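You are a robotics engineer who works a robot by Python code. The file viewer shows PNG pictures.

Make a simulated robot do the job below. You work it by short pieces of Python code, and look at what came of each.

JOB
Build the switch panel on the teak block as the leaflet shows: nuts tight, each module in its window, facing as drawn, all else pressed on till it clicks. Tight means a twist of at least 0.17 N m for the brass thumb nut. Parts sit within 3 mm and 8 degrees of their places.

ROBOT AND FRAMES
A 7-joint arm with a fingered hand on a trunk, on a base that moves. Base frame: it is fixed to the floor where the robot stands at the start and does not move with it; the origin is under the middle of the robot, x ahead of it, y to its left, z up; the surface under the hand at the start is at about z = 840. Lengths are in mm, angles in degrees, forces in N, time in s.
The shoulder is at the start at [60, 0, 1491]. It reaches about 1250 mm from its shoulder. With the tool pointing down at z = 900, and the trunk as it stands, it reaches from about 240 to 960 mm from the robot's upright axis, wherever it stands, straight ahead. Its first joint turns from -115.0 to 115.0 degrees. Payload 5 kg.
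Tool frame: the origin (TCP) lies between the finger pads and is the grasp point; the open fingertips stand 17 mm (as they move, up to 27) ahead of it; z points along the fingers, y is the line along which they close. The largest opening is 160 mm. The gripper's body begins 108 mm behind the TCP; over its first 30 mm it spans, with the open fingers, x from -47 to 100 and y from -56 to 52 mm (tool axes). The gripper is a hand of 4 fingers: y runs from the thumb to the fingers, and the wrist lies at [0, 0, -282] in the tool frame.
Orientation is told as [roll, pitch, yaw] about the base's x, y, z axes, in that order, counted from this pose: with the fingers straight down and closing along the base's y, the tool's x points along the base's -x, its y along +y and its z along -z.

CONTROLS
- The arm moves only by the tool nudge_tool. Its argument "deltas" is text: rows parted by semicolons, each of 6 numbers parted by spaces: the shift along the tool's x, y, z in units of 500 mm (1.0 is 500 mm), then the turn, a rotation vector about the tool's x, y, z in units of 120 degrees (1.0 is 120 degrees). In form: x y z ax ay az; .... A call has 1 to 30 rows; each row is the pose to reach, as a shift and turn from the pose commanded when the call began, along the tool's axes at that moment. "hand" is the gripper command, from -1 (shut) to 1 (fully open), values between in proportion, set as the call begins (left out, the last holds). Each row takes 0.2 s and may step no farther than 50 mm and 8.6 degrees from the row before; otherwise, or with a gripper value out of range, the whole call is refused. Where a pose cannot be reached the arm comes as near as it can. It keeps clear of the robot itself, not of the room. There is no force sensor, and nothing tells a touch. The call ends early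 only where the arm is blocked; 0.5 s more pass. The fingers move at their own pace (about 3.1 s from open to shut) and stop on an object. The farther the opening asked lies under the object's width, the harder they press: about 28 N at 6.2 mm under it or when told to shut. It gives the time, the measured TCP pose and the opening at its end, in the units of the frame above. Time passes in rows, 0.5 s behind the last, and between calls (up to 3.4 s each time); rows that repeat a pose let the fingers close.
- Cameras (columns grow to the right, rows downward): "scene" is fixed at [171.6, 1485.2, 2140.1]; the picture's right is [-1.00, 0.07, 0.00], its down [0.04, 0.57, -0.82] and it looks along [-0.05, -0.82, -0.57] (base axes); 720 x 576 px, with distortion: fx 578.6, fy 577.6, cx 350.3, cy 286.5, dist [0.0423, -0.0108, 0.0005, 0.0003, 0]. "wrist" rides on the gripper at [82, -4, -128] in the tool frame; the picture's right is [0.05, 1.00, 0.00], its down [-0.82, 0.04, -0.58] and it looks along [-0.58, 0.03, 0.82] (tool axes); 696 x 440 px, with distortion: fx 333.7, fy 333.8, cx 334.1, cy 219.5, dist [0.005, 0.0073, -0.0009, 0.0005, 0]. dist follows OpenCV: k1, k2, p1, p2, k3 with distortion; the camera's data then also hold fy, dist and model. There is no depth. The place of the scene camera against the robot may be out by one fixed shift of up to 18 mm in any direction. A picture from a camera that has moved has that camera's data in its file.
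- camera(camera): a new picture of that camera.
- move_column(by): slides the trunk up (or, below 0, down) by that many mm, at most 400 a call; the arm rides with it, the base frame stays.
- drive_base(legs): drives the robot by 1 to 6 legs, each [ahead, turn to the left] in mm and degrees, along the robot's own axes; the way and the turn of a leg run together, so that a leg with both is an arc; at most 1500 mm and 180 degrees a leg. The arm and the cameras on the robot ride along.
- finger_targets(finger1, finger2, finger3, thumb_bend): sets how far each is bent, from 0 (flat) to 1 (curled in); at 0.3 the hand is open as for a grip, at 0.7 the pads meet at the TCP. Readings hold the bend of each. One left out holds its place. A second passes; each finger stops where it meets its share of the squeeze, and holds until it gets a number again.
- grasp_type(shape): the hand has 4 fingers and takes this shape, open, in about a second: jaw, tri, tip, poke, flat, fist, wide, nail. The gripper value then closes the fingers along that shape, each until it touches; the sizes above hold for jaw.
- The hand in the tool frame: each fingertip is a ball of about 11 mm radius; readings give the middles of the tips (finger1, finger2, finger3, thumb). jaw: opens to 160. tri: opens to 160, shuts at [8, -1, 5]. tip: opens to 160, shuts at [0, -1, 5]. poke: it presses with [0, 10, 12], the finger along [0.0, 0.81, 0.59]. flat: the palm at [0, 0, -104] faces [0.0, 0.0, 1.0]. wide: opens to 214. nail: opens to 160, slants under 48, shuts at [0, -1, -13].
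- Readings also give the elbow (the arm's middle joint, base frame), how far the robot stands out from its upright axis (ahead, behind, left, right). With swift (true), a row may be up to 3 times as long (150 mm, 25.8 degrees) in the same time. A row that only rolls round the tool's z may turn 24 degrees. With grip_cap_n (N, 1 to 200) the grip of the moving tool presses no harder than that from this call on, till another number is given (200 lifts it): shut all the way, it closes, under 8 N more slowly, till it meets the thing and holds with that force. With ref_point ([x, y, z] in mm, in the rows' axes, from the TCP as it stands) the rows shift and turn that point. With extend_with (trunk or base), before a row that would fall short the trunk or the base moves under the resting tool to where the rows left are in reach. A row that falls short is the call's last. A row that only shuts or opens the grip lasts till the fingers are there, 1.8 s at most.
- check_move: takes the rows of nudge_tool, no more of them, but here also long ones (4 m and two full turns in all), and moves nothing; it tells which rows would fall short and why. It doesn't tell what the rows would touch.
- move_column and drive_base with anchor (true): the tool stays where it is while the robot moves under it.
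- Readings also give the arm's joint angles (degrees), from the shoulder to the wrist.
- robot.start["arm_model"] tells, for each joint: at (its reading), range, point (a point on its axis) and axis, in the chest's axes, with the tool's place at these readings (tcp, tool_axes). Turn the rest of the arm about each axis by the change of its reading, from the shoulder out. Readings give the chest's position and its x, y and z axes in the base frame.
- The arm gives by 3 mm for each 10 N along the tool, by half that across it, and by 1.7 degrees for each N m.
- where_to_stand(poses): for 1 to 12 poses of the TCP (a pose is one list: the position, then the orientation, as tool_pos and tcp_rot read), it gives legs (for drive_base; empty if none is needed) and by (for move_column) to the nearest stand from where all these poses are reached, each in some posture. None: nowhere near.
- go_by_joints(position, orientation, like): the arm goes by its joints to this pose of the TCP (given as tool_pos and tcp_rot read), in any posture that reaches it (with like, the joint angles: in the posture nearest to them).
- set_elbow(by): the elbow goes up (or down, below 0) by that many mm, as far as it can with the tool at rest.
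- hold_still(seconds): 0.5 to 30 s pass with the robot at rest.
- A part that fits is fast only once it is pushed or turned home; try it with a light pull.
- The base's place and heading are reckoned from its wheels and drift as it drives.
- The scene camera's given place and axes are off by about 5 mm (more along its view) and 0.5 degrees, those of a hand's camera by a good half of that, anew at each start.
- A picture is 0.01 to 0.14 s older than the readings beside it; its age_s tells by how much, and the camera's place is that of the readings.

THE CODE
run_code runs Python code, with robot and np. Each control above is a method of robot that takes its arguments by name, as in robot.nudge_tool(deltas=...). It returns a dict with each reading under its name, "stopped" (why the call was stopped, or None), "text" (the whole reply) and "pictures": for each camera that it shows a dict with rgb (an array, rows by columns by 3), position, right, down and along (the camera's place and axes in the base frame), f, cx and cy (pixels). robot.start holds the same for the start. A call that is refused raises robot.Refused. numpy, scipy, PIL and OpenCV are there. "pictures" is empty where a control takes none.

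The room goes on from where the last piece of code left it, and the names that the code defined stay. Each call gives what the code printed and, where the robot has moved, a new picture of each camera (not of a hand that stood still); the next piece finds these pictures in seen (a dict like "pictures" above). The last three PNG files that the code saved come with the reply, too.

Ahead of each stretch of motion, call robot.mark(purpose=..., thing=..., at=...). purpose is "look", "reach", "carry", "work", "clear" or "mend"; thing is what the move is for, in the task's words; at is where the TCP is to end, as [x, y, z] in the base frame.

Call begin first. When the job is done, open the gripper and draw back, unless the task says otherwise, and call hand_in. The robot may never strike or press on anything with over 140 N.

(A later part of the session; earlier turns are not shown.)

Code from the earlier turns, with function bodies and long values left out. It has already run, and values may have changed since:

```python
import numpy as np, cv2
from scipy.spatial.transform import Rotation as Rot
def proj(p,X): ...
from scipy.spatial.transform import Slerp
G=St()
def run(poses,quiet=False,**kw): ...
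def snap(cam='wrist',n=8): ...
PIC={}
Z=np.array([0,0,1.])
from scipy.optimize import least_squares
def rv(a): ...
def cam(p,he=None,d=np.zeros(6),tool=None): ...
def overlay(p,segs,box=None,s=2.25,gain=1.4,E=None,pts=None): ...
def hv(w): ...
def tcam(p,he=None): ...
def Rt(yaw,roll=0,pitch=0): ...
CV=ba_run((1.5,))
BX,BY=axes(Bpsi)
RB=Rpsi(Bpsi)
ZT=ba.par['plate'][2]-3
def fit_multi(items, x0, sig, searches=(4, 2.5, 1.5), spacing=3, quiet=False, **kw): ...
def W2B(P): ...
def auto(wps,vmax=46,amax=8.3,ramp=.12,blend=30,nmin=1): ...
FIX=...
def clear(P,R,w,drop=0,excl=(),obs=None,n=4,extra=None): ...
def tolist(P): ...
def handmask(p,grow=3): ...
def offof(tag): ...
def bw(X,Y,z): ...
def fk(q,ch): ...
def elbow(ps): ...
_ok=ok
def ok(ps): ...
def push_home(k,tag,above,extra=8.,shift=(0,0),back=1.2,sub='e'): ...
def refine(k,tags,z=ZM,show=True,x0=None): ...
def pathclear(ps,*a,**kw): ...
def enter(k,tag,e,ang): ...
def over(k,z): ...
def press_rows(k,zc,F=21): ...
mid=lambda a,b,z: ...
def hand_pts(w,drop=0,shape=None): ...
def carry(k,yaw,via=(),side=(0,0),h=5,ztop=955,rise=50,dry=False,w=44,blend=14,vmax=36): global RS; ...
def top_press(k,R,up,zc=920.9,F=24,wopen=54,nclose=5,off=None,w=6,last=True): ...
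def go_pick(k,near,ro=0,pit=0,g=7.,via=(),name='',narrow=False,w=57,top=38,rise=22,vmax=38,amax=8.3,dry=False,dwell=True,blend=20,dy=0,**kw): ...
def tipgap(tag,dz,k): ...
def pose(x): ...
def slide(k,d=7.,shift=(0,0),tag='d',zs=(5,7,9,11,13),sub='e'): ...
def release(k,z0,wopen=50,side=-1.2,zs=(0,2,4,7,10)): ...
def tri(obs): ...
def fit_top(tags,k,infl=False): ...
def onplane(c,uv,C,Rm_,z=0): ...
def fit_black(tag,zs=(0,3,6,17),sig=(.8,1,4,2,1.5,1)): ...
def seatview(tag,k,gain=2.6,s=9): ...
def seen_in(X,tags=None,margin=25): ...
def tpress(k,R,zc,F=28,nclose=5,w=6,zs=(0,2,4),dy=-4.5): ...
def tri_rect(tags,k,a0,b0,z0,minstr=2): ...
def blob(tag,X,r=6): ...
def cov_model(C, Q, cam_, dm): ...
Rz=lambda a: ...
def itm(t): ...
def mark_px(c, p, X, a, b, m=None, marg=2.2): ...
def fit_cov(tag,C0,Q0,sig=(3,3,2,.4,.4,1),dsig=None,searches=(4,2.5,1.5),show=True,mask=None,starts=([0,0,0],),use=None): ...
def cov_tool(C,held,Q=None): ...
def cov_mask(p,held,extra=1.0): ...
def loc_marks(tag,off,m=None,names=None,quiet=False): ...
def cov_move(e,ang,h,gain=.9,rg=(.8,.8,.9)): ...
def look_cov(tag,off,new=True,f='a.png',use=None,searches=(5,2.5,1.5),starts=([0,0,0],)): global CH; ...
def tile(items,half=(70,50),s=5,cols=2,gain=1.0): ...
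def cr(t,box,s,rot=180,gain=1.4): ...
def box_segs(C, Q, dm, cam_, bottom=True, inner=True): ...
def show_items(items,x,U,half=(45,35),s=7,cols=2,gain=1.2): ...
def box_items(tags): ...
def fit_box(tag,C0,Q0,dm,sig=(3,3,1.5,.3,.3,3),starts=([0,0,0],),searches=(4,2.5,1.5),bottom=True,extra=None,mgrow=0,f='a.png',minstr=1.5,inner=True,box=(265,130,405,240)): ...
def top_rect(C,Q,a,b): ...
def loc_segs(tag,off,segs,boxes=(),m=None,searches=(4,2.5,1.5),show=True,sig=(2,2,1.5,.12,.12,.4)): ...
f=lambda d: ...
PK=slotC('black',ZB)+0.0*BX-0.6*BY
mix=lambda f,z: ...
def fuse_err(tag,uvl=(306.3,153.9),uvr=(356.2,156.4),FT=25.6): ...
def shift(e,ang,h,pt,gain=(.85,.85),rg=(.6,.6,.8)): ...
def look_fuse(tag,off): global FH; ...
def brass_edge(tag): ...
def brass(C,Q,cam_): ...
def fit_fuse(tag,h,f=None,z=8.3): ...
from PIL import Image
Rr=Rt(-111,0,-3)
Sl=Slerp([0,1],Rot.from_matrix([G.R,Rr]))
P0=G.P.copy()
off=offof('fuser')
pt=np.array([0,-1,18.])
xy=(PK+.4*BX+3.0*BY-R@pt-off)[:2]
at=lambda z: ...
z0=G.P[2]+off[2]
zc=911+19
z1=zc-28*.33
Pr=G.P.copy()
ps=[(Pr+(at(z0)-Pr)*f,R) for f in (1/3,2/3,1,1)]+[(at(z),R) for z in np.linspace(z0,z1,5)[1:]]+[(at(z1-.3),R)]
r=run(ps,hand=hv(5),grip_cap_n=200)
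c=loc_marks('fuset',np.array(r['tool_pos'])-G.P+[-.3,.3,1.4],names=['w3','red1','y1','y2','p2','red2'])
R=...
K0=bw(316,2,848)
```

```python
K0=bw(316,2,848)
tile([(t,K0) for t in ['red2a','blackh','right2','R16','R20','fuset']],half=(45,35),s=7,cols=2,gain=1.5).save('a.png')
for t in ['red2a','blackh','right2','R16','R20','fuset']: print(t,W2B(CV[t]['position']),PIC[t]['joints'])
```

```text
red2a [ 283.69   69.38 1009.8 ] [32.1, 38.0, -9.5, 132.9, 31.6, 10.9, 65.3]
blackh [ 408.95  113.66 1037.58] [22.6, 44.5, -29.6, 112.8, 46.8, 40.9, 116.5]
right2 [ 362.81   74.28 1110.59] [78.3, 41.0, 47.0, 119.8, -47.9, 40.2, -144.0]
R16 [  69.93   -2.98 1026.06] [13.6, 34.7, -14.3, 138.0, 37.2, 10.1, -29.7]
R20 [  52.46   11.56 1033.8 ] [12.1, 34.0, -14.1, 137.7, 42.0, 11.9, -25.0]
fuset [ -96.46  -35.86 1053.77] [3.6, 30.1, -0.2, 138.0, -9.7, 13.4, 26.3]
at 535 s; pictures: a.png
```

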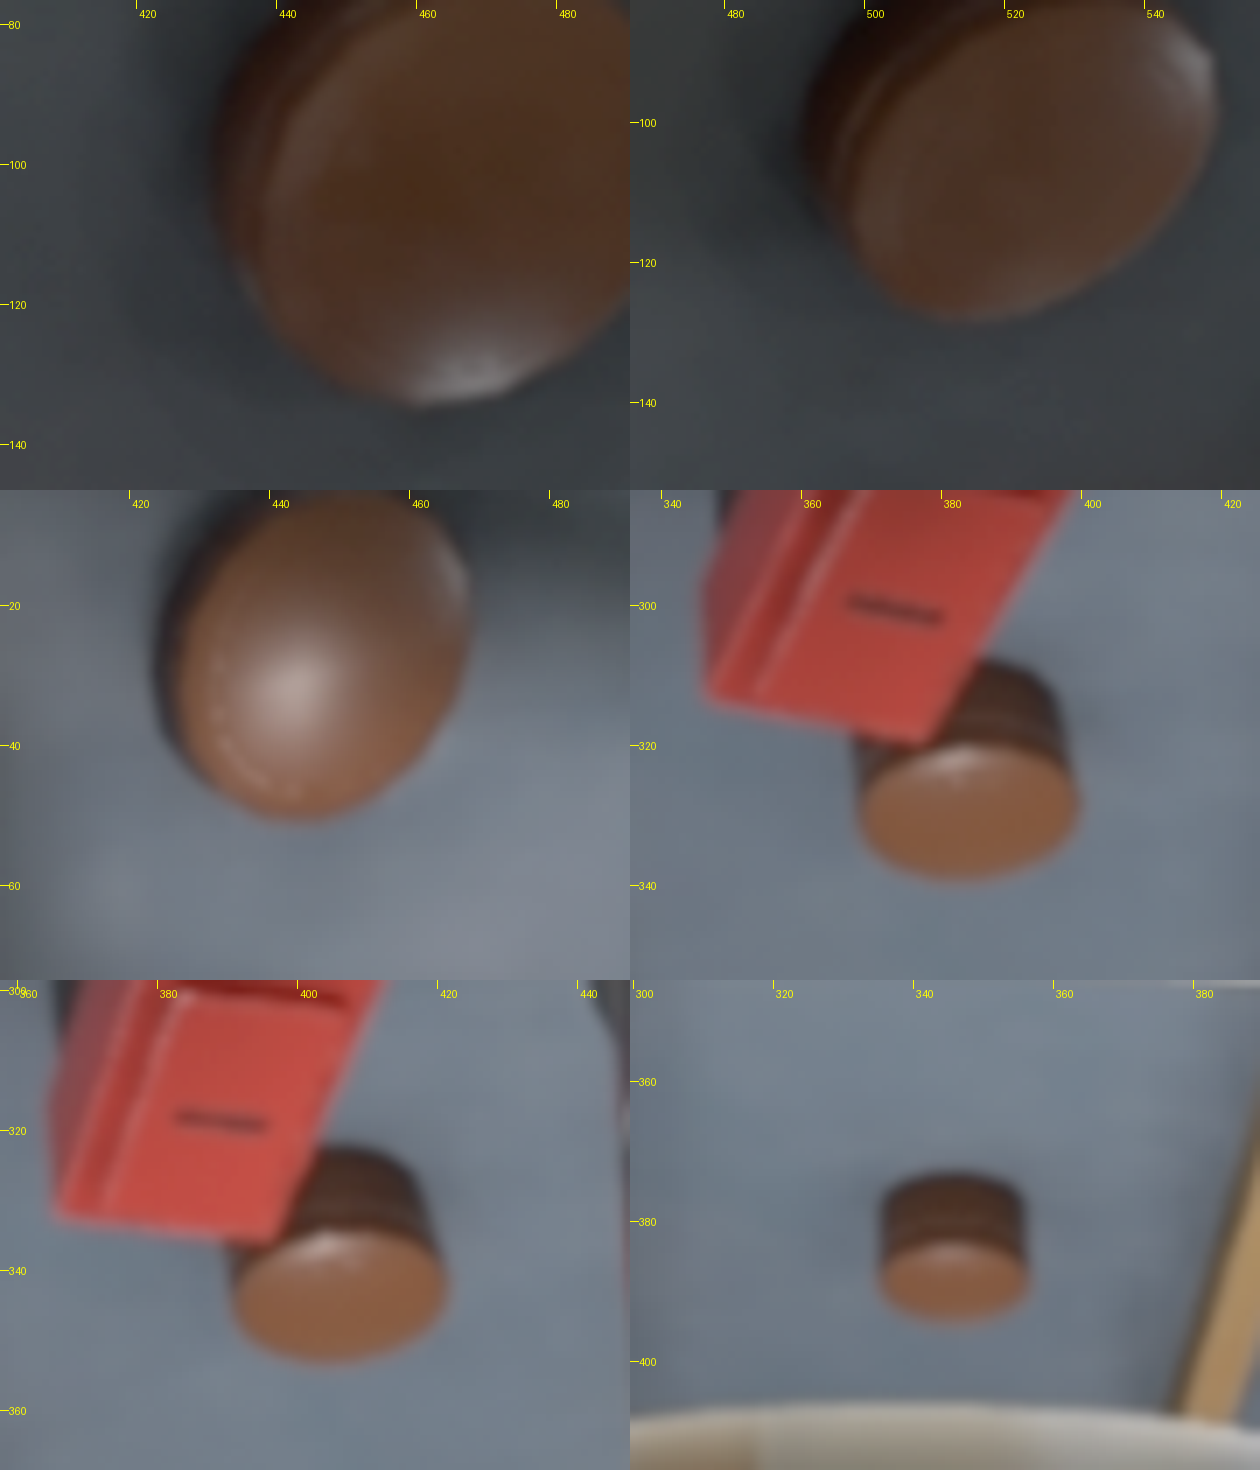

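```python
def cyl_segs(C,ax,r,h,cp,n=24,inner=False,rb=None):
    # C: centre of the top face, ax: unit axis pointing from bottom to top
    rb=r if rb is None else rb
    ax=np.array(ax,float); d=np.array(cp)-C; u=d-(d@ax)*ax; L=np.linalg.norm(u); u/=L; v=np.cross(ax,u)
    a0=np.arccos(min(r/L,1)) if L>r else 0.
    P=lambda a,z,rr:C-z*ax+rr*(np.cos(a)*u+np.sin(a)*v)
    S=[]
    A=np.linspace(a0,2*np.pi-a0,n//2+1); S+=[(P(a,0,r),P(b,0,r)) for a,b in zip(A[:-1],A[1:])]
    A=np.linspace(-a0,a0,n//2+1); S+=[(P(a,h,rb),P(b,h,rb)) for a,b in zip(A[:-1],A[1:])]
    if inner: S+=[(P(a,0,r),P(b,0,r)) for a,b in zip(A[:-1],A[1:])]
    S+=[(P(s*a0,0,r),P(s*a0,h,rb)) for s in(-1,1)]
    return S
def brown_mask(p,c,X,half=45):
    f=p['rgbf']; u=np.ravel(proj(c,X)).astype(int)
    import cv2
    d=(f[...,0]-f[...,2])/(f.sum(2)/3+8)
    m=(d>.05).astype(np.uint8); n,l=cv2.connectedComponents(m); return l==l[u[1],u[0]],d
import cv2
tags=['red2a','blackh','right2','fuset','fuser','w3e','regc']
cont={}
K1=bw(321,3,853)
ims=[]
for t in tags:
    m,d=brown_mask(PIC[t],CV[t],K1)
    cs,_=cv2.findContours(m.astype(np.uint8),cv2.RETR_EXTERNAL,cv2.CHAIN_APPROX_NONE); cont[t]=max(cs,key=len)[:,0,:].astype(float); print(t,m.sum(),cont[t].min(0),cont[t].max(0))
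def sil(x,c):
    a=np.linspace(0,2*np.pi,72,endpoint=False); ring=np.c_[np.cos(a),np.sin(a),0*a]*x[3]
    C=bw(x[0],x[1],x[2]); uv=proj(c,np.r_[C+ring,C+ring-[0,0,x[4]]]); return cv2.convexHull(uv.astype(np.float32))
def F(x,tg):
    r=[]
    for t in tg:
        h=sil(x,CV[t]); r+=[cv2.pointPolygonTest(h,(float(u),float(v)),True)-.5 for u,v in cont[t][::2] if v>2]
    return np.array(r)
for tg in (tags,tags[:3],tags[:2]):
    o=least_squares(F,[321,3,856,14.5,17],args=(tg,),loss='soft_l1',diff_step=1e-4,x_scale=1); print(tg,o.x,np.median(np.abs(o.fun)))
for t in tags:
    o=least_squares(lambda x:F(np.r_[x[:2],856.5,x[2],17],[t]),[321,3,14.5],loss='soft_l1',diff_step=1e-3); print(t,o.x,np.median(np.abs(o.fun)))
```

```text
red2a 3636 [430.  67.] [499. 134.]
blackh 2542 [491.  73.] [550. 129.]
right2 1738 [425.   2.] [469.  51.]
fuset 407 [335. 374.] [357. 395.]
fuser 384 [334. 361.] [355. 381.]
w3e 1076 [270. 320.] [308. 356.]
regc 1787 [257. 337.] [301. 393.]
['red2a', 'blackh', 'right2', 'fuset', 'fuser', 'w3e', 'regc'] [325.15   1.34 852.87  13.54  23.44] 2.1121082211416673
['red2a', 'blackh', 'right2'] [325.08   2.67 851.52  14.49  12.08] 1.2521481704115867
['red2a', 'blackh'] [325.41   2.29 850.51  14.67  11.5 ] 0.9051082404844596
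red2a [324.3    4.55  13.5 ] 0.5511493330471463
blackh [327.04   2.88  13.33] 0.5910475816410394
right2 [323.92   3.21  13.32] 0.5955748481928688
fuset [322.72   2.42  12.52] 0.6417503178281923
fuser [323.6    2.36  12.51] 0.5990882839548141
w3e [305.79  -6.86  24.68] 1.9466489581971036
regc [290.49  -4.56  24.83] 3.615181765515173
at 535 s; pictures: none, as the robot has not moved
```

```python
def ksegs(x,c): return cyl_segs(bw(x[0],x[1],ZT+x[3]),Z,x[2],x[3],c['position'])
ims=[]
for t in ['red2a','blackh','right2','fuset','fuser','fusej','R19','R17']:
    c=CV[t]; m=handmask(PIC[t],2)
    x=fit_multi([(c,m,lambda x:(ksegs(x,c),[]))],[324.5,3,14,14],(4,4,1,3),searches=(4,2.5,1.5),spacing=1.5,quiet=True,minstr=1.)
    print(t,x,G.med,G.sd)
    u=np.ravel(proj(c,bw(x[0],x[1],848))); hw=48 if t in('red2a','blackh','right2') else 24
    ims.append(overlay(c,ksegs(x,c),(u[0]-hw,u[1]-hw,u[0]+hw,u[1]+hw),350/(2*hw),1.6,E=G.E[0]))
I=Image.new('RGB',(1400,700))
for i,im in enumerate(ims): I.paste(im,(350*(i%4),350*(i//4)))
I.save('a.png')
```

```text
red2a [324.49   3.85  13.77  14.55] [0.23] [0.06 0.1  0.06 0.31]
blackh [326.63   2.11  13.61  14.76] [0.14] [0.09 0.11 0.07 0.25]
right2 [323.74   3.37  13.81  13.92] [0.06] [0.48 0.87 0.32 2.89]
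fuset [324.76   2.64  13.56  14.  ] [0.08] [3.95 0.4  0.2  3.  ]
fuser [324.7    2.63  13.68  14.  ] [0.1] [3.95 0.39 0.22 3.  ]
fusej [324.82   2.72  13.43  14.  ] [0.07] [3.95 0.42 0.2  3.  ]
R19 [324.73   2.57  13.76  14.  ] [0.13] [3.91 0.34 0.22 3.  ]
R17 [324.68   2.31  13.96  14.  ] [0.07] [3.88 1.38 0.97 3.  ]
at 535 s; pictures: a.png
```

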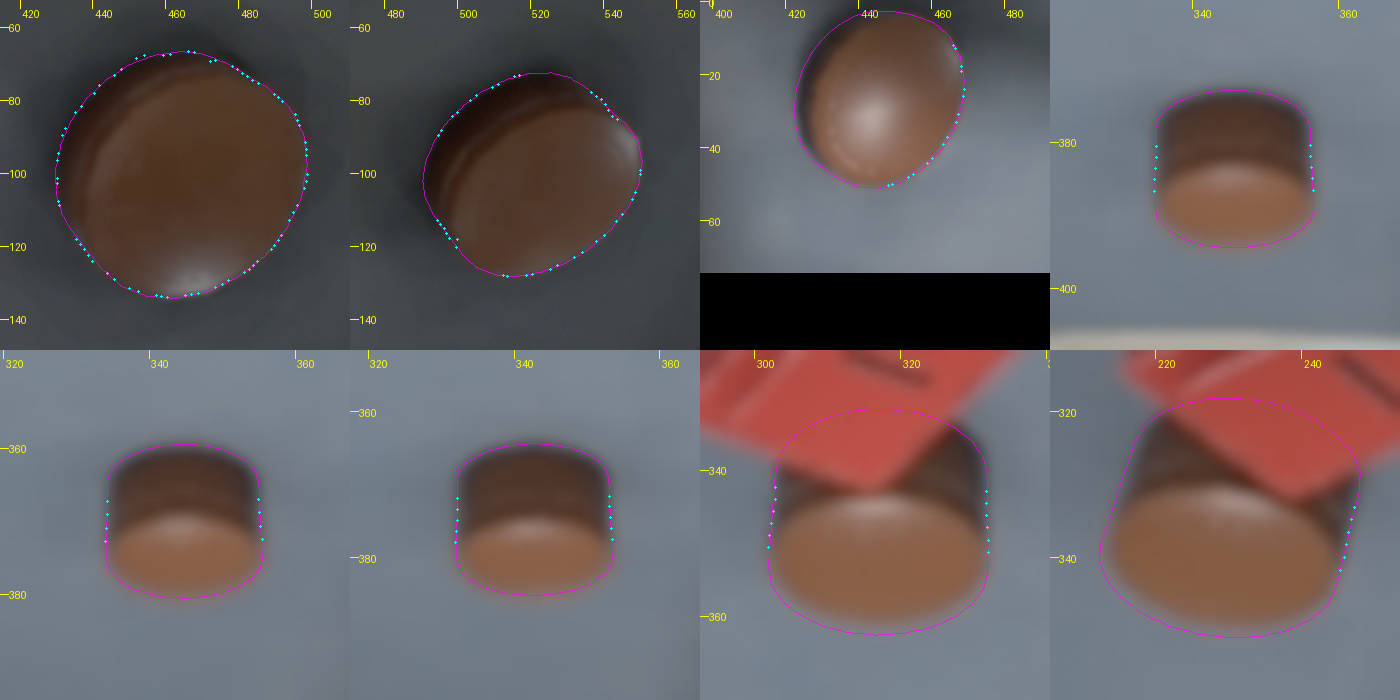

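```python
KC=bw(324.6,2.8,ZT+15); KR,KH=13.7,15.
FIX['knob']=[(KC-[0,0,7.5],RB,(13.7,13.7,7.5))]
print([W2B(b[0]) for b in FIX['battens']],G.idle)
for yaw in(-111,-126,-96):
  for roll in (0,3):
    R=Rt(yaw,roll,0); P=np.r_[KC[:2],861.]+R@[0,1.5,0]
    G.idle=None; a=clear(P,R,40,excl=('knob',),n=3); G.idle=(94.5,4.5); b=clear(P,R,27,excl=('knob',),n=3); G.idle=None
    print(yaw,roll,a,b)
```

```text
[array([317.5 ,  51.5 , 844.39]), array([317.5 , -56.  , 844.39])] None
-111 0 [(0.4, 'battens', 'f2'), (4.1, 'table', 'f2'), (66.8, 'leaflet', 'idle')] [(4.1, 'table', 'f2'), (4.7, 'battens', 'f2'), (90.7, 'leaflet', 'idle')]
-111 3 [(-0.5, 'battens', 'f2'), (2.5, 'table', 'f2'), (63.9, 'leaflet', 'idle')] [(0.6, 'table', 'idle'), (3.5, 'battens', 'f2'), (90.5, 'leaflet', 'idle')]
-126 0 [(1.3, 'battens', 'f2'), (4.1, 'table', 'f2'), (63.7, 'leaflet', 'idle')] [(4.1, 'table', 'f2'), (5.5, 'battens', 'f2'), (82.1, 'wallR', 'idle')]
-126 3 [(0.3, 'battens', 'f2'), (2.5, 'table', 'f2'), (60.7, 'leaflet', 'idle')] [(0.6, 'table', 'idle'), (4.2, 'battens', 'f2'), (82.2, 'wallR', 'idle')]
-96 0 [(1.3, 'battens', 'f2'), (4.1, 'table', 'f2'), (63.7, 'leaflet', 'idle')] [(4.1, 'table', 'f2'), (5.5, 'battens', 'f2'), (86.2, 'leaflet', 'idle')]
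-96 3 [(0.3, 'battens', 'f2'), (2.5, 'table', 'f2'), (60.7, 'leaflet', 'idle')] [(0.6, 'table', 'idle'), (4.2, 'battens', 'f2'), (86.0, 'leaflet', 'idle')]
at 535 s; pictures: none, as the robot has not moved
```

```python
for yaw in(-121,-126,-131,-136,-86,-91):
    R=Rt(yaw,0,0); P=np.r_[KC[:2],862.]+R@[0,.5,0]
    G.idle=None; a=clear(P,R,37,excl=('knob',),n=2); G.idle=(94.5,4.5); b=clear(P,R,27,excl=('knob','table'),n=2); G.idle=None
    print(yaw,a,b)
G.off=np.array([-1.2,.5,2.5])
for yaw in (-131,-91):
    R=Rt(yaw); Ph=np.r_[KC[:2],892.]+R@[0,.5,0]-G.off
    wps=[(G.P+[0,0,38],G.R),(bw(200,-5,962),Rt((yaw-111)/2)),(Ph+[0,0,25],R),(Ph,R)]
    ps=auto(wps); print(len(ps)); print(elbow(ps+[(Ph-[0,0,30],R)])); print(_ok(ps+[(Ph-[0,0,30],R)])); print(pathclear(ps[2:],37,0,()))
for t in ['red2a','red2b','blackh']:
    try: print(t,offof(t))
    except Exception as e: print(e)
```

```text
-121 [(3.3, 'battens', 'f2'), (5.1, 'table', 'f2')] [(6.4, 'battens', 'f2'), (88.1, 'leaflet', 'idle')]
-126 [(3.7, 'battens', 'f2'), (5.1, 'table', 'f2')] [(6.9, 'battens', 'f2'), (82.4, 'wallR', 'idle')]
-131 [(4.4, 'battens', 'f2'), (5.1, 'table', 'f2')] [(7.5, 'battens', 'f2'), (75.3, 'wallR', 'idle')]
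-136 [(5.1, 'table', 'f2'), (5.3, 'battens', 'f2')] [(8.2, 'battens', 'f2'), (68.6, 'wallR', 'idle')]
-86 [(5.1, 'table', 'f2'), (5.3, 'battens', 'f2')] [(8.2, 'battens', 'f2'), (85.3, 'wallR', 'palm')]
-91 [(4.4, 'battens', 'f2'), (5.1, 'table', 'f2')] [(7.5, 'battens', 'f2'), (86.8, 'wallR', 'palm')]
10
('elbow X 16..274, end', array([ 274., -116., 1585.]), 'j7 -0')
True
[(22.9, 'knob', 'f2', 7), (28.1, 'battens', 'f2', 7), (35.1, 'table', 'f2', 7)]
10
('elbow X 16..296, end', array([ 296., -128., 1584.]), 'j7 -25')
True
[(22.9, 'knob', 'f2', 7), (28.1, 'battens', 'f2', 7), (35.1, 'table', 'f2', 7)]
red2a [-0.27 -0.93  3.29]
red2b [-1.28  1.27  1.34]
blackh [-1.8 -1.1  0.7]
at 535 s; pictures: scene, wrist
```

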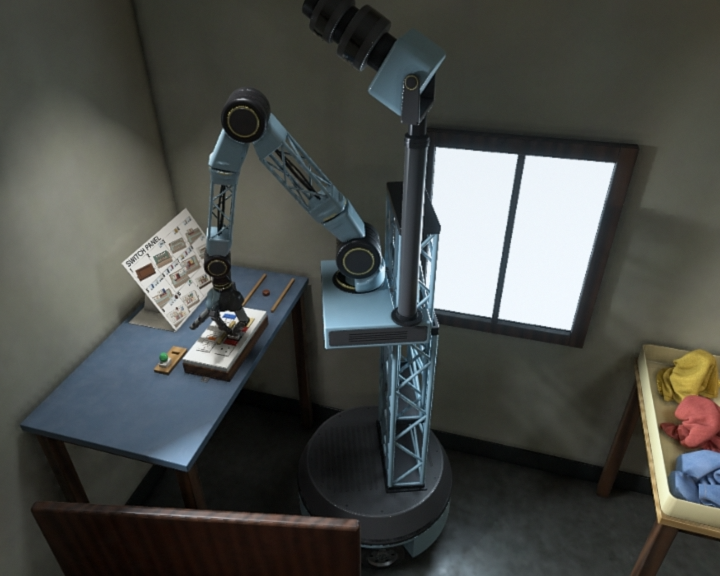

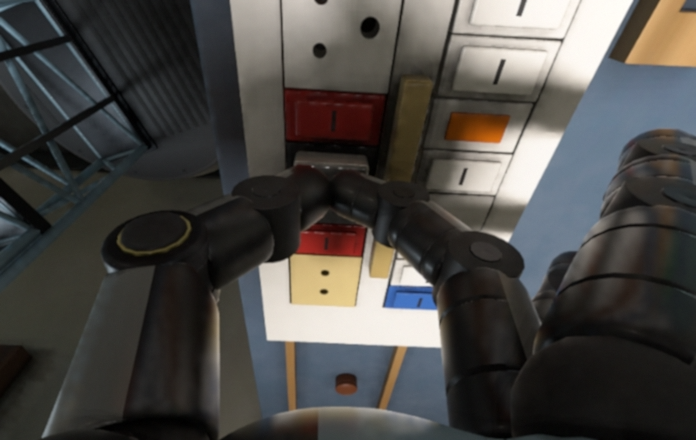

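```python
R=Rt(-126); Ph=np.r_[KC[:2],879.]+R@[0,1.,0]-G.off
wps=[(G.P+[0,0,40],G.R),(bw(200,-8,958),Rt(-120)),(Ph+[0,0,30],R),(Ph,R)]
ps=auto(wps,vmax=44); print(len(ps),np.round(ps[0][0]-G.P,1),np.round(ps[1][0]-G.P,1)); assert ok(ps); print(pathclear(ps[1:],37,0,()))
robot.mark(purpose='reach',thing='brown knob',at=tolist(np.r_[KC[:2],862.]))
r=run(ps,hand=hv(37)); print(r['fingertips'])
PIC['knoba']=snap('wrist',24); c=CV['knoba']=cam(PIC['knoba']); print(offof('knoba'))
m=handmask(PIC['knoba'],2)
x=fit_multi([(c,m,lambda x:(ksegs(x,c),[]))],[324.6,2.8,13.7,14.6],(4,4,.3,.5),searches=(6,4,2.5,1.5),spacing=1.5,minstr=1.)
overlay(c,ksegs(x,c),(270,100,400,210),10,1.8,E=G.E[0]).save('a.png')
```

```text
11 [-0.1 -0.5 22.7] [ -6.7 -23.9  39.8]
('elbow X 14..273, end', array([ 273., -130., 1598.]), 'j7 -3')
[(12.4, 'knob', 'f2', 9), (15.9, 'battens', 'f2', 9), (22.1, 'table', 'f2', 9)]
t=537.5 pos [384.4, -371.1, 879.9] rot [0.2, 0.1, -126.1] w 36.4 err [-2.3 -1.7  3.4] aerr [-0.  -0.2 -0.1] stopped None
[[29.9, 124.9, -14.3], [-0.6, 28.8, 6.8], [-29.7, 125.2, -14.5], [-0.1, -31.3, 4.3]]
[-2.95 -1.54  3.94]
fit [323.4    2.37  13.83  14.17] n [44] med [0.1] sd [0.1  0.05 0.06 0.29]
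at 538 s; pictures: scene, wrist, a.png
```

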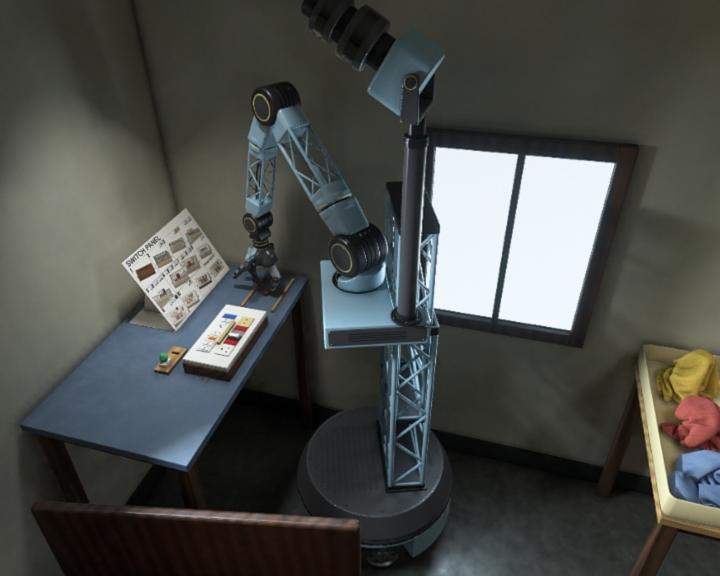

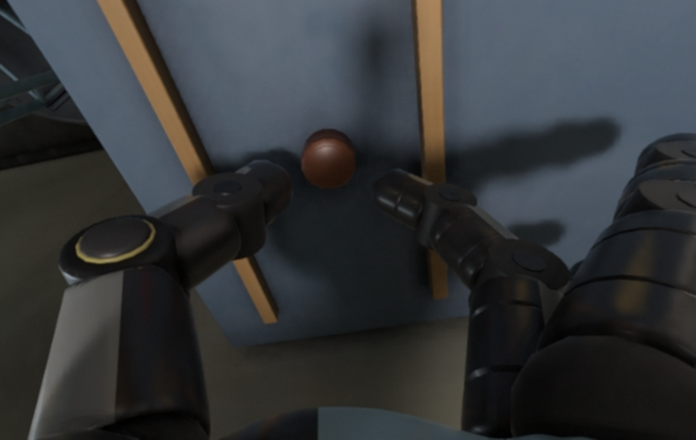

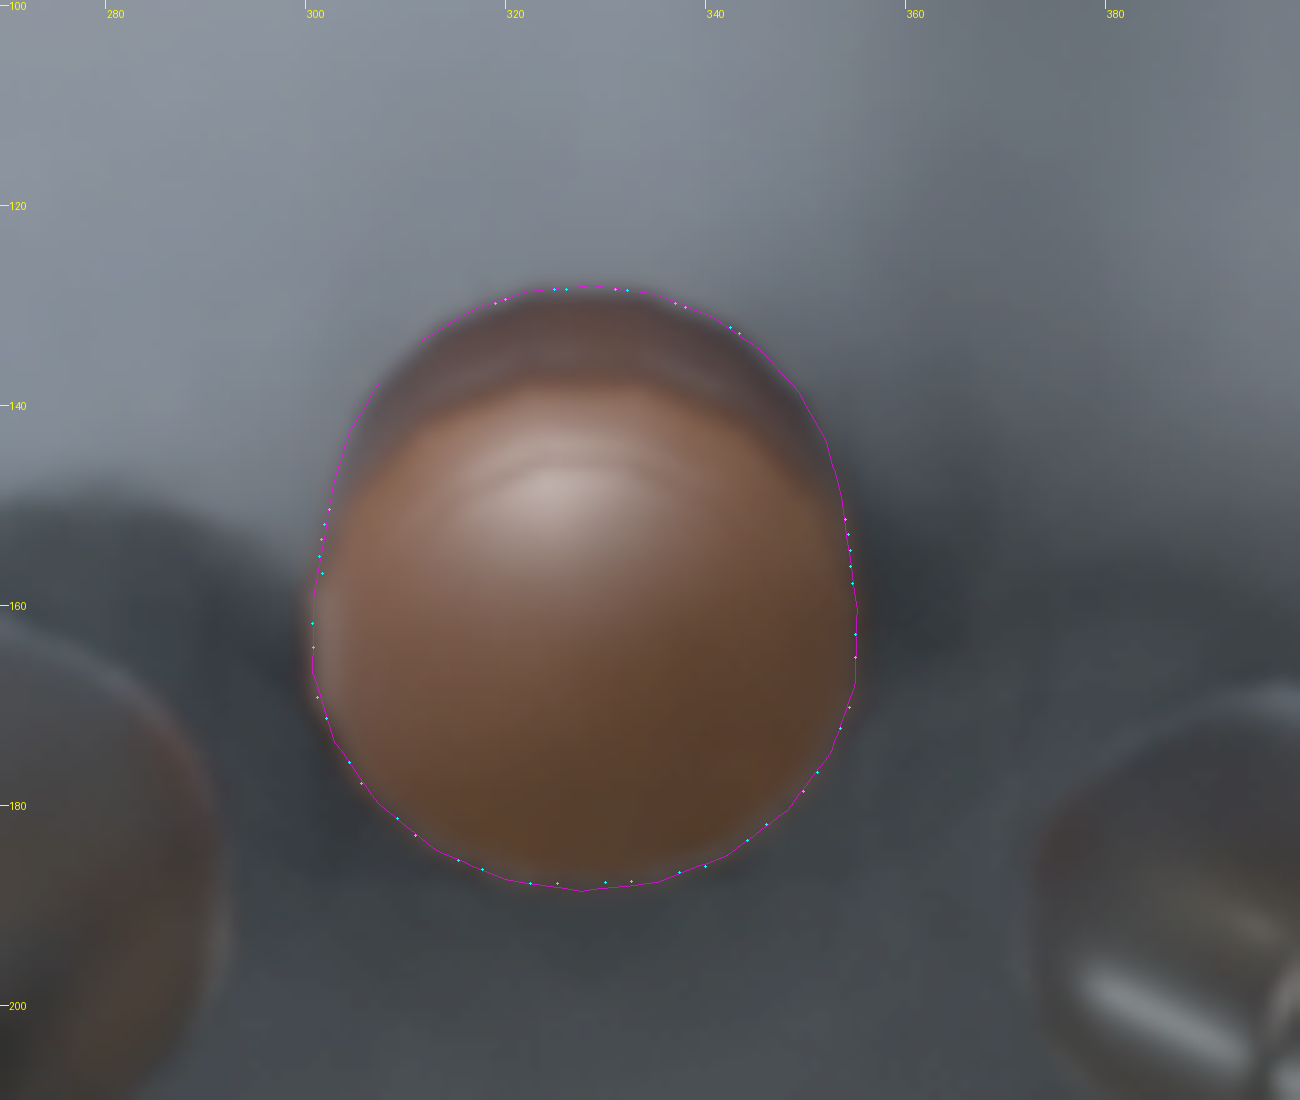

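```python
KC=bw(x[0],x[1],ZT+14.6); Pt,Rl=c['T']; print('in tool',Rl.T@(KC-Pt))
off=offof('knoba'); R=G.R.copy()
Pg=KC-R@np.array([-.3,-.6,7.2])-off; print(Pg-G.P, clear(Pg+off,R,37,excl=('knob',),n=2))
P0=G.P.copy(); d=Pg-P0
ps=[(P0+d*[.7,.7,.3],R),(P0+d*[1,1,.7],R),(P0+d*[1,1,.93],R),(Pg,R)]
r=run(ps)
PIC['knobb']=snap('wrist',24); t=tcam(PIC['knobb']); m=handmask(PIC['knobb'],0)
def ktool(x,t): return cyl_segs(x[:3],rv([x[3],x[4],0])@np.array([0,0,-1.]),13.78,14.3,t['position'])
y=fit_multi([(t,m,lambda x:(ktool(x,t),[]))],[-.3,-.6,7.2,0,0],(3,3,1.5,.2,.2),searches=(4,2.5,1.5),spacing=1.5,minstr=1.)
overlay(t,ktool(y,t),(270,120,400,230),10,1.8,E=G.E[0]).save('a.png')
```

```text
in tool [ 3.65 -1.64 26.46]
[  1.63   3.79 -19.25] [(3.5, 'battens', 'f2'), (4.3, 'table', 'f2')]
t=538.8 pos [389.5, -364.5, 859.4] rot [0.2, 0.0, -126.0] w 36.4 err [1.1 1.1 2.2] aerr [-0.1 -0.2  0. ] stopped None
fit [ 0.57 -1.55  1.55  0.05  0.02] n [61] med [0.78] sd [0.19 0.06 0.33 0.2  0.2 ]
at 539 s; pictures: scene, wrist, a.png
```

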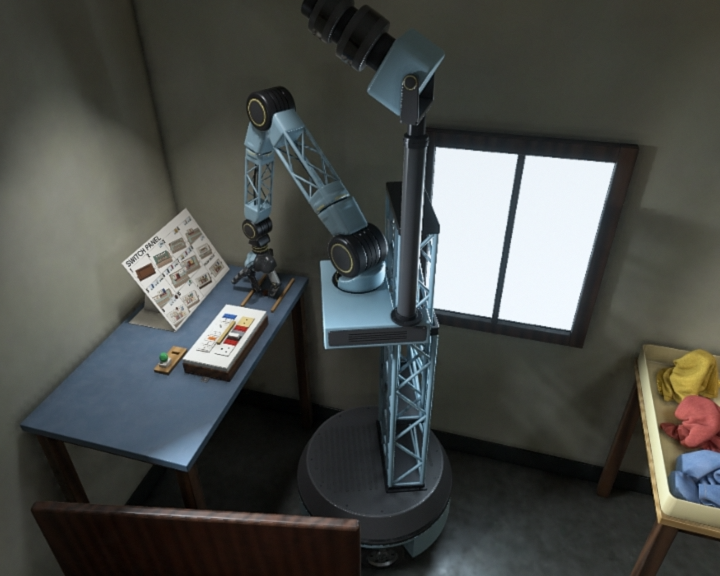

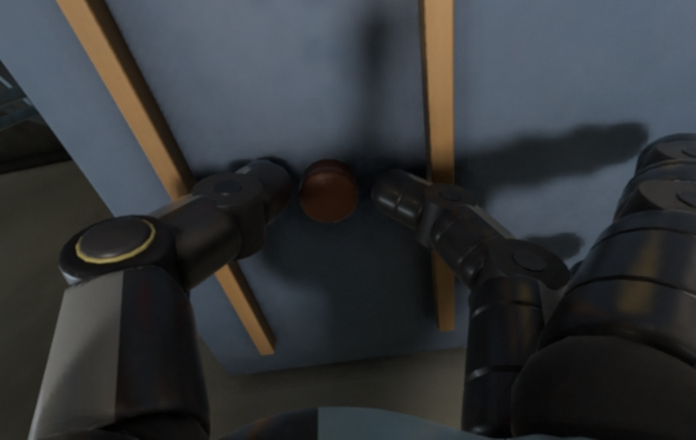

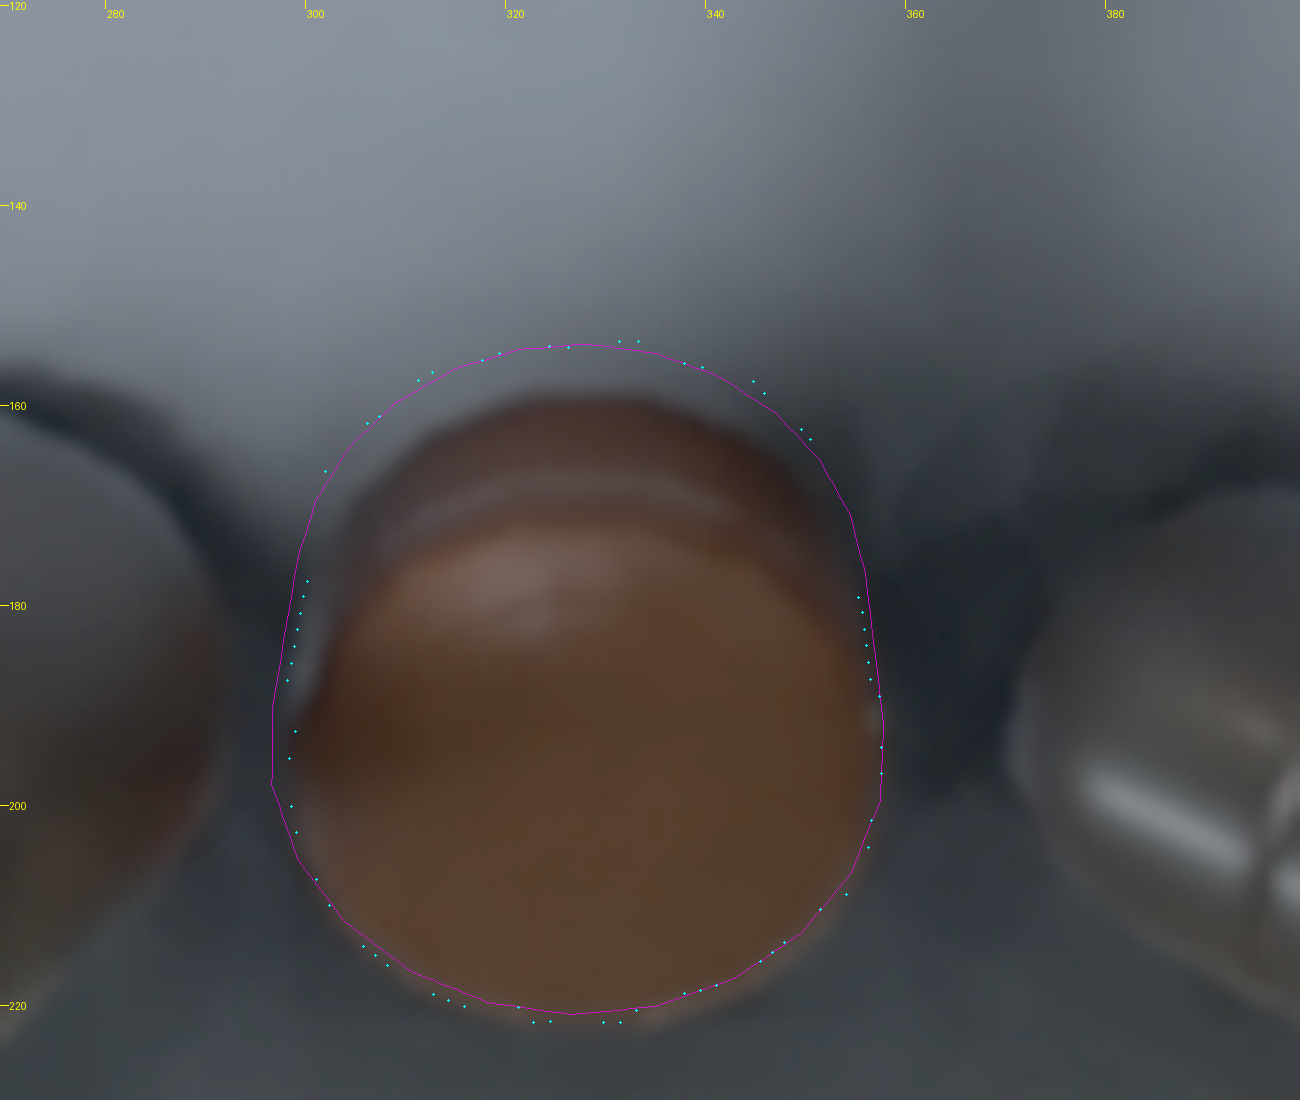

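```python
cb=CV['knobb']=cam(PIC['knobb']); Pt,Rl=cb['T']; y0=Rl.T@(KC-Pt); print('by readings',y0,offof('knobb'))
y=fit_multi([(t,m,lambda x:(ktool(x,t),[]))],np.r_[y0,0,0],(3,3,1.5,.2,.2),searches=(2.5,1.5),spacing=1.5,minstr=1.)
overlay(t,ktool(y,t),(270,120,400,230),10,1.8,E=G.E[0]).save('a.png'); print(r['fingertips'],r['joint angles'],r['chest position'])
```

```text
by readings [-4.35 -1.32  6.21] [-0.    1.33  2.96]
fit [-3.59 -1.03  5.91  0.06  0.03] n [57] med [0.14] sd [0.16 0.05 0.27 0.19 0.2 ]
[[29.9, 124.9, -14.3], [-0.6, 28.8, 6.8], [-29.7, 125.2, -14.5], [-0.1, -31.3, 4.3]] [49.6, 41.7, 2.2, 127.8, -7.7, 10.5, -4.6] [-2.3, 0.1, 1242.9]
at 539 s; pictures: a.png
```

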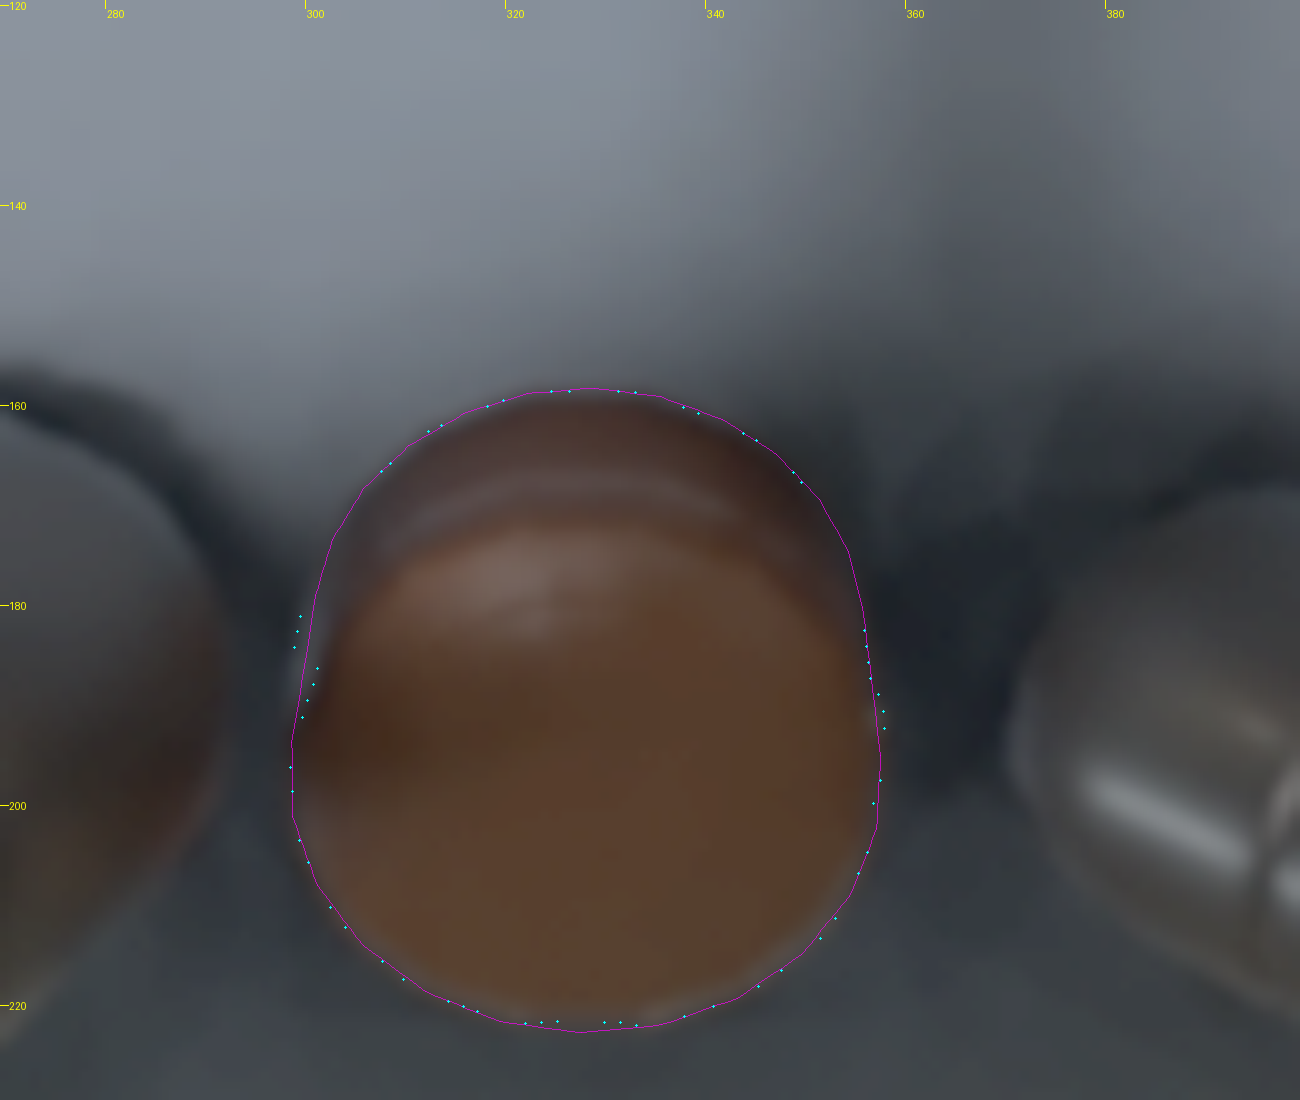

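```python
Pg=G.P+G.R@np.array([-3.6,-.3,-.3])
r=run([(Pg,G.R)])
PIC['knobc']=snap('wrist',24); t=tcam(PIC['knobc']); m=handmask(PIC['knobc'],0)
cb=CV['knobc']=cam(PIC['knobc']); Pt,Rl=cb['T']; y0=Rl.T@(KC-Pt); print('by readings',y0,offof('knobc'))
y=fit_multi([(t,m,lambda x:(ktool(x,t),[]))],np.r_[y0,0,0],(3,3,1.,.2,.2),searches=(2.5,1.5),spacing=1.5,minstr=1.)
overlay(t,ktool(y,t),(270,120,400,230),10,1.8,E=G.E[0]).save('a.png')
```

```text
t=539.2 pos [385.4, -368.5, 859.9] rot [0.2, 0.1, -126.1] w 36.4 err [-0.6 -0.1  2.4] aerr [-0.  -0.2 -0.1] stopped None
by readings [ 0.46 -1.39  5.88] [-0.44  0.13  2.33]
fit [ 1.35 -0.22  5.49 -0.    0.01] n [60] med [0.22] sd [0.14 0.05 0.25 0.19 0.2 ]
at 539 s; pictures: scene, wrist, a.png
```

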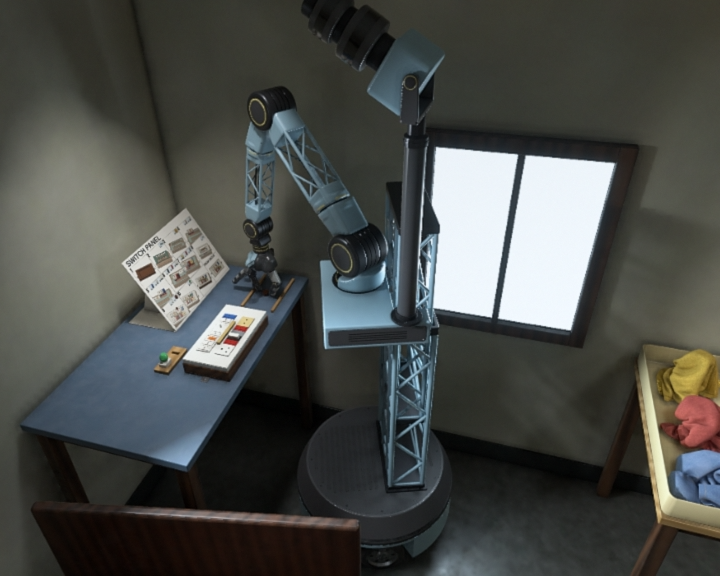

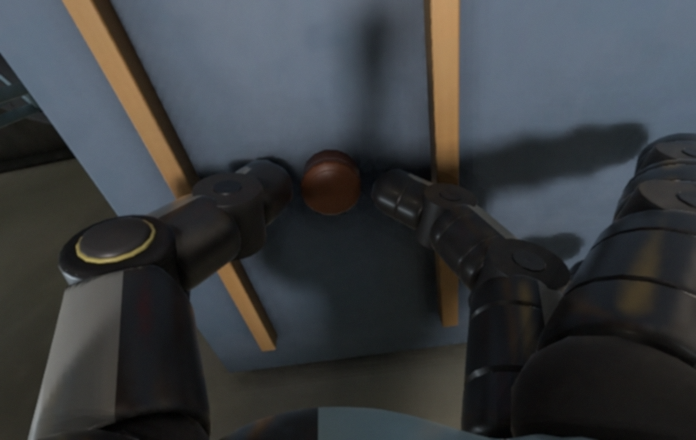

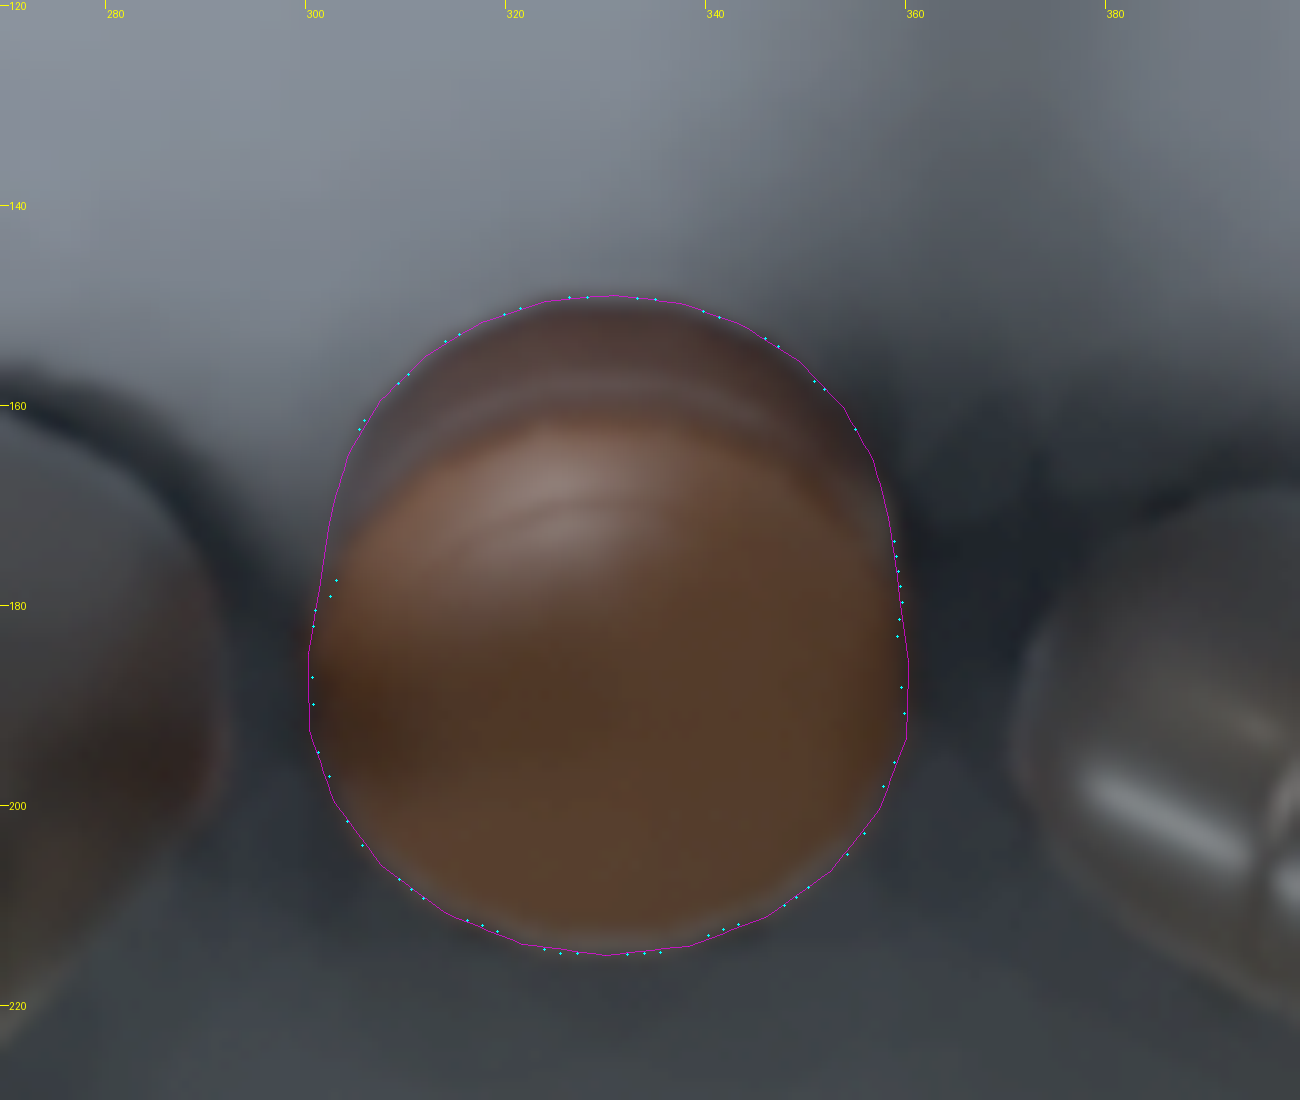

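```python
Pg=G.P+G.R@np.array([.7,0,0])
r=run([(Pg,G.R)]*4,hand=-1,grip_cap_n=10); print(r['fingertips'])
PIC['knobd']=snap('wrist',24); t=tcam(PIC['knobd']); m=handmask(PIC['knobd'],-2)
y=fit_multi([(t,m,lambda x:(ktool(x,t),[]))],np.r_[y[:3],0,0],(3,3,.3,3,3),searches=(3,2,1.5),spacing=1.5,minstr=1.)
overlay(t,ktool(y,t),(270,120,400,230),10,1.8,E=G.E[0]).save('a.png')
```

```text
t=540.9 pos [385.7, -368.0, 859.9] rot [0.2, 0.0, -126.0] w 23.5 err [-0.7 -0.2  2.4] aerr [-0.1 -0.2  0. ] stopped None
[[30.1, 105.7, -1.6], [-0.2, 23.0, 6.1], [-29.6, 106.1, -0.9], [0.5, -24.1, 4.2]]
fit [ 0.44 -0.11  5.47 -3.66  0.97] n [57] med [0.29] sd [0.33 0.14 0.22 0.87 1.9 ]
at 541 s; pictures: scene, wrist, a.png
```

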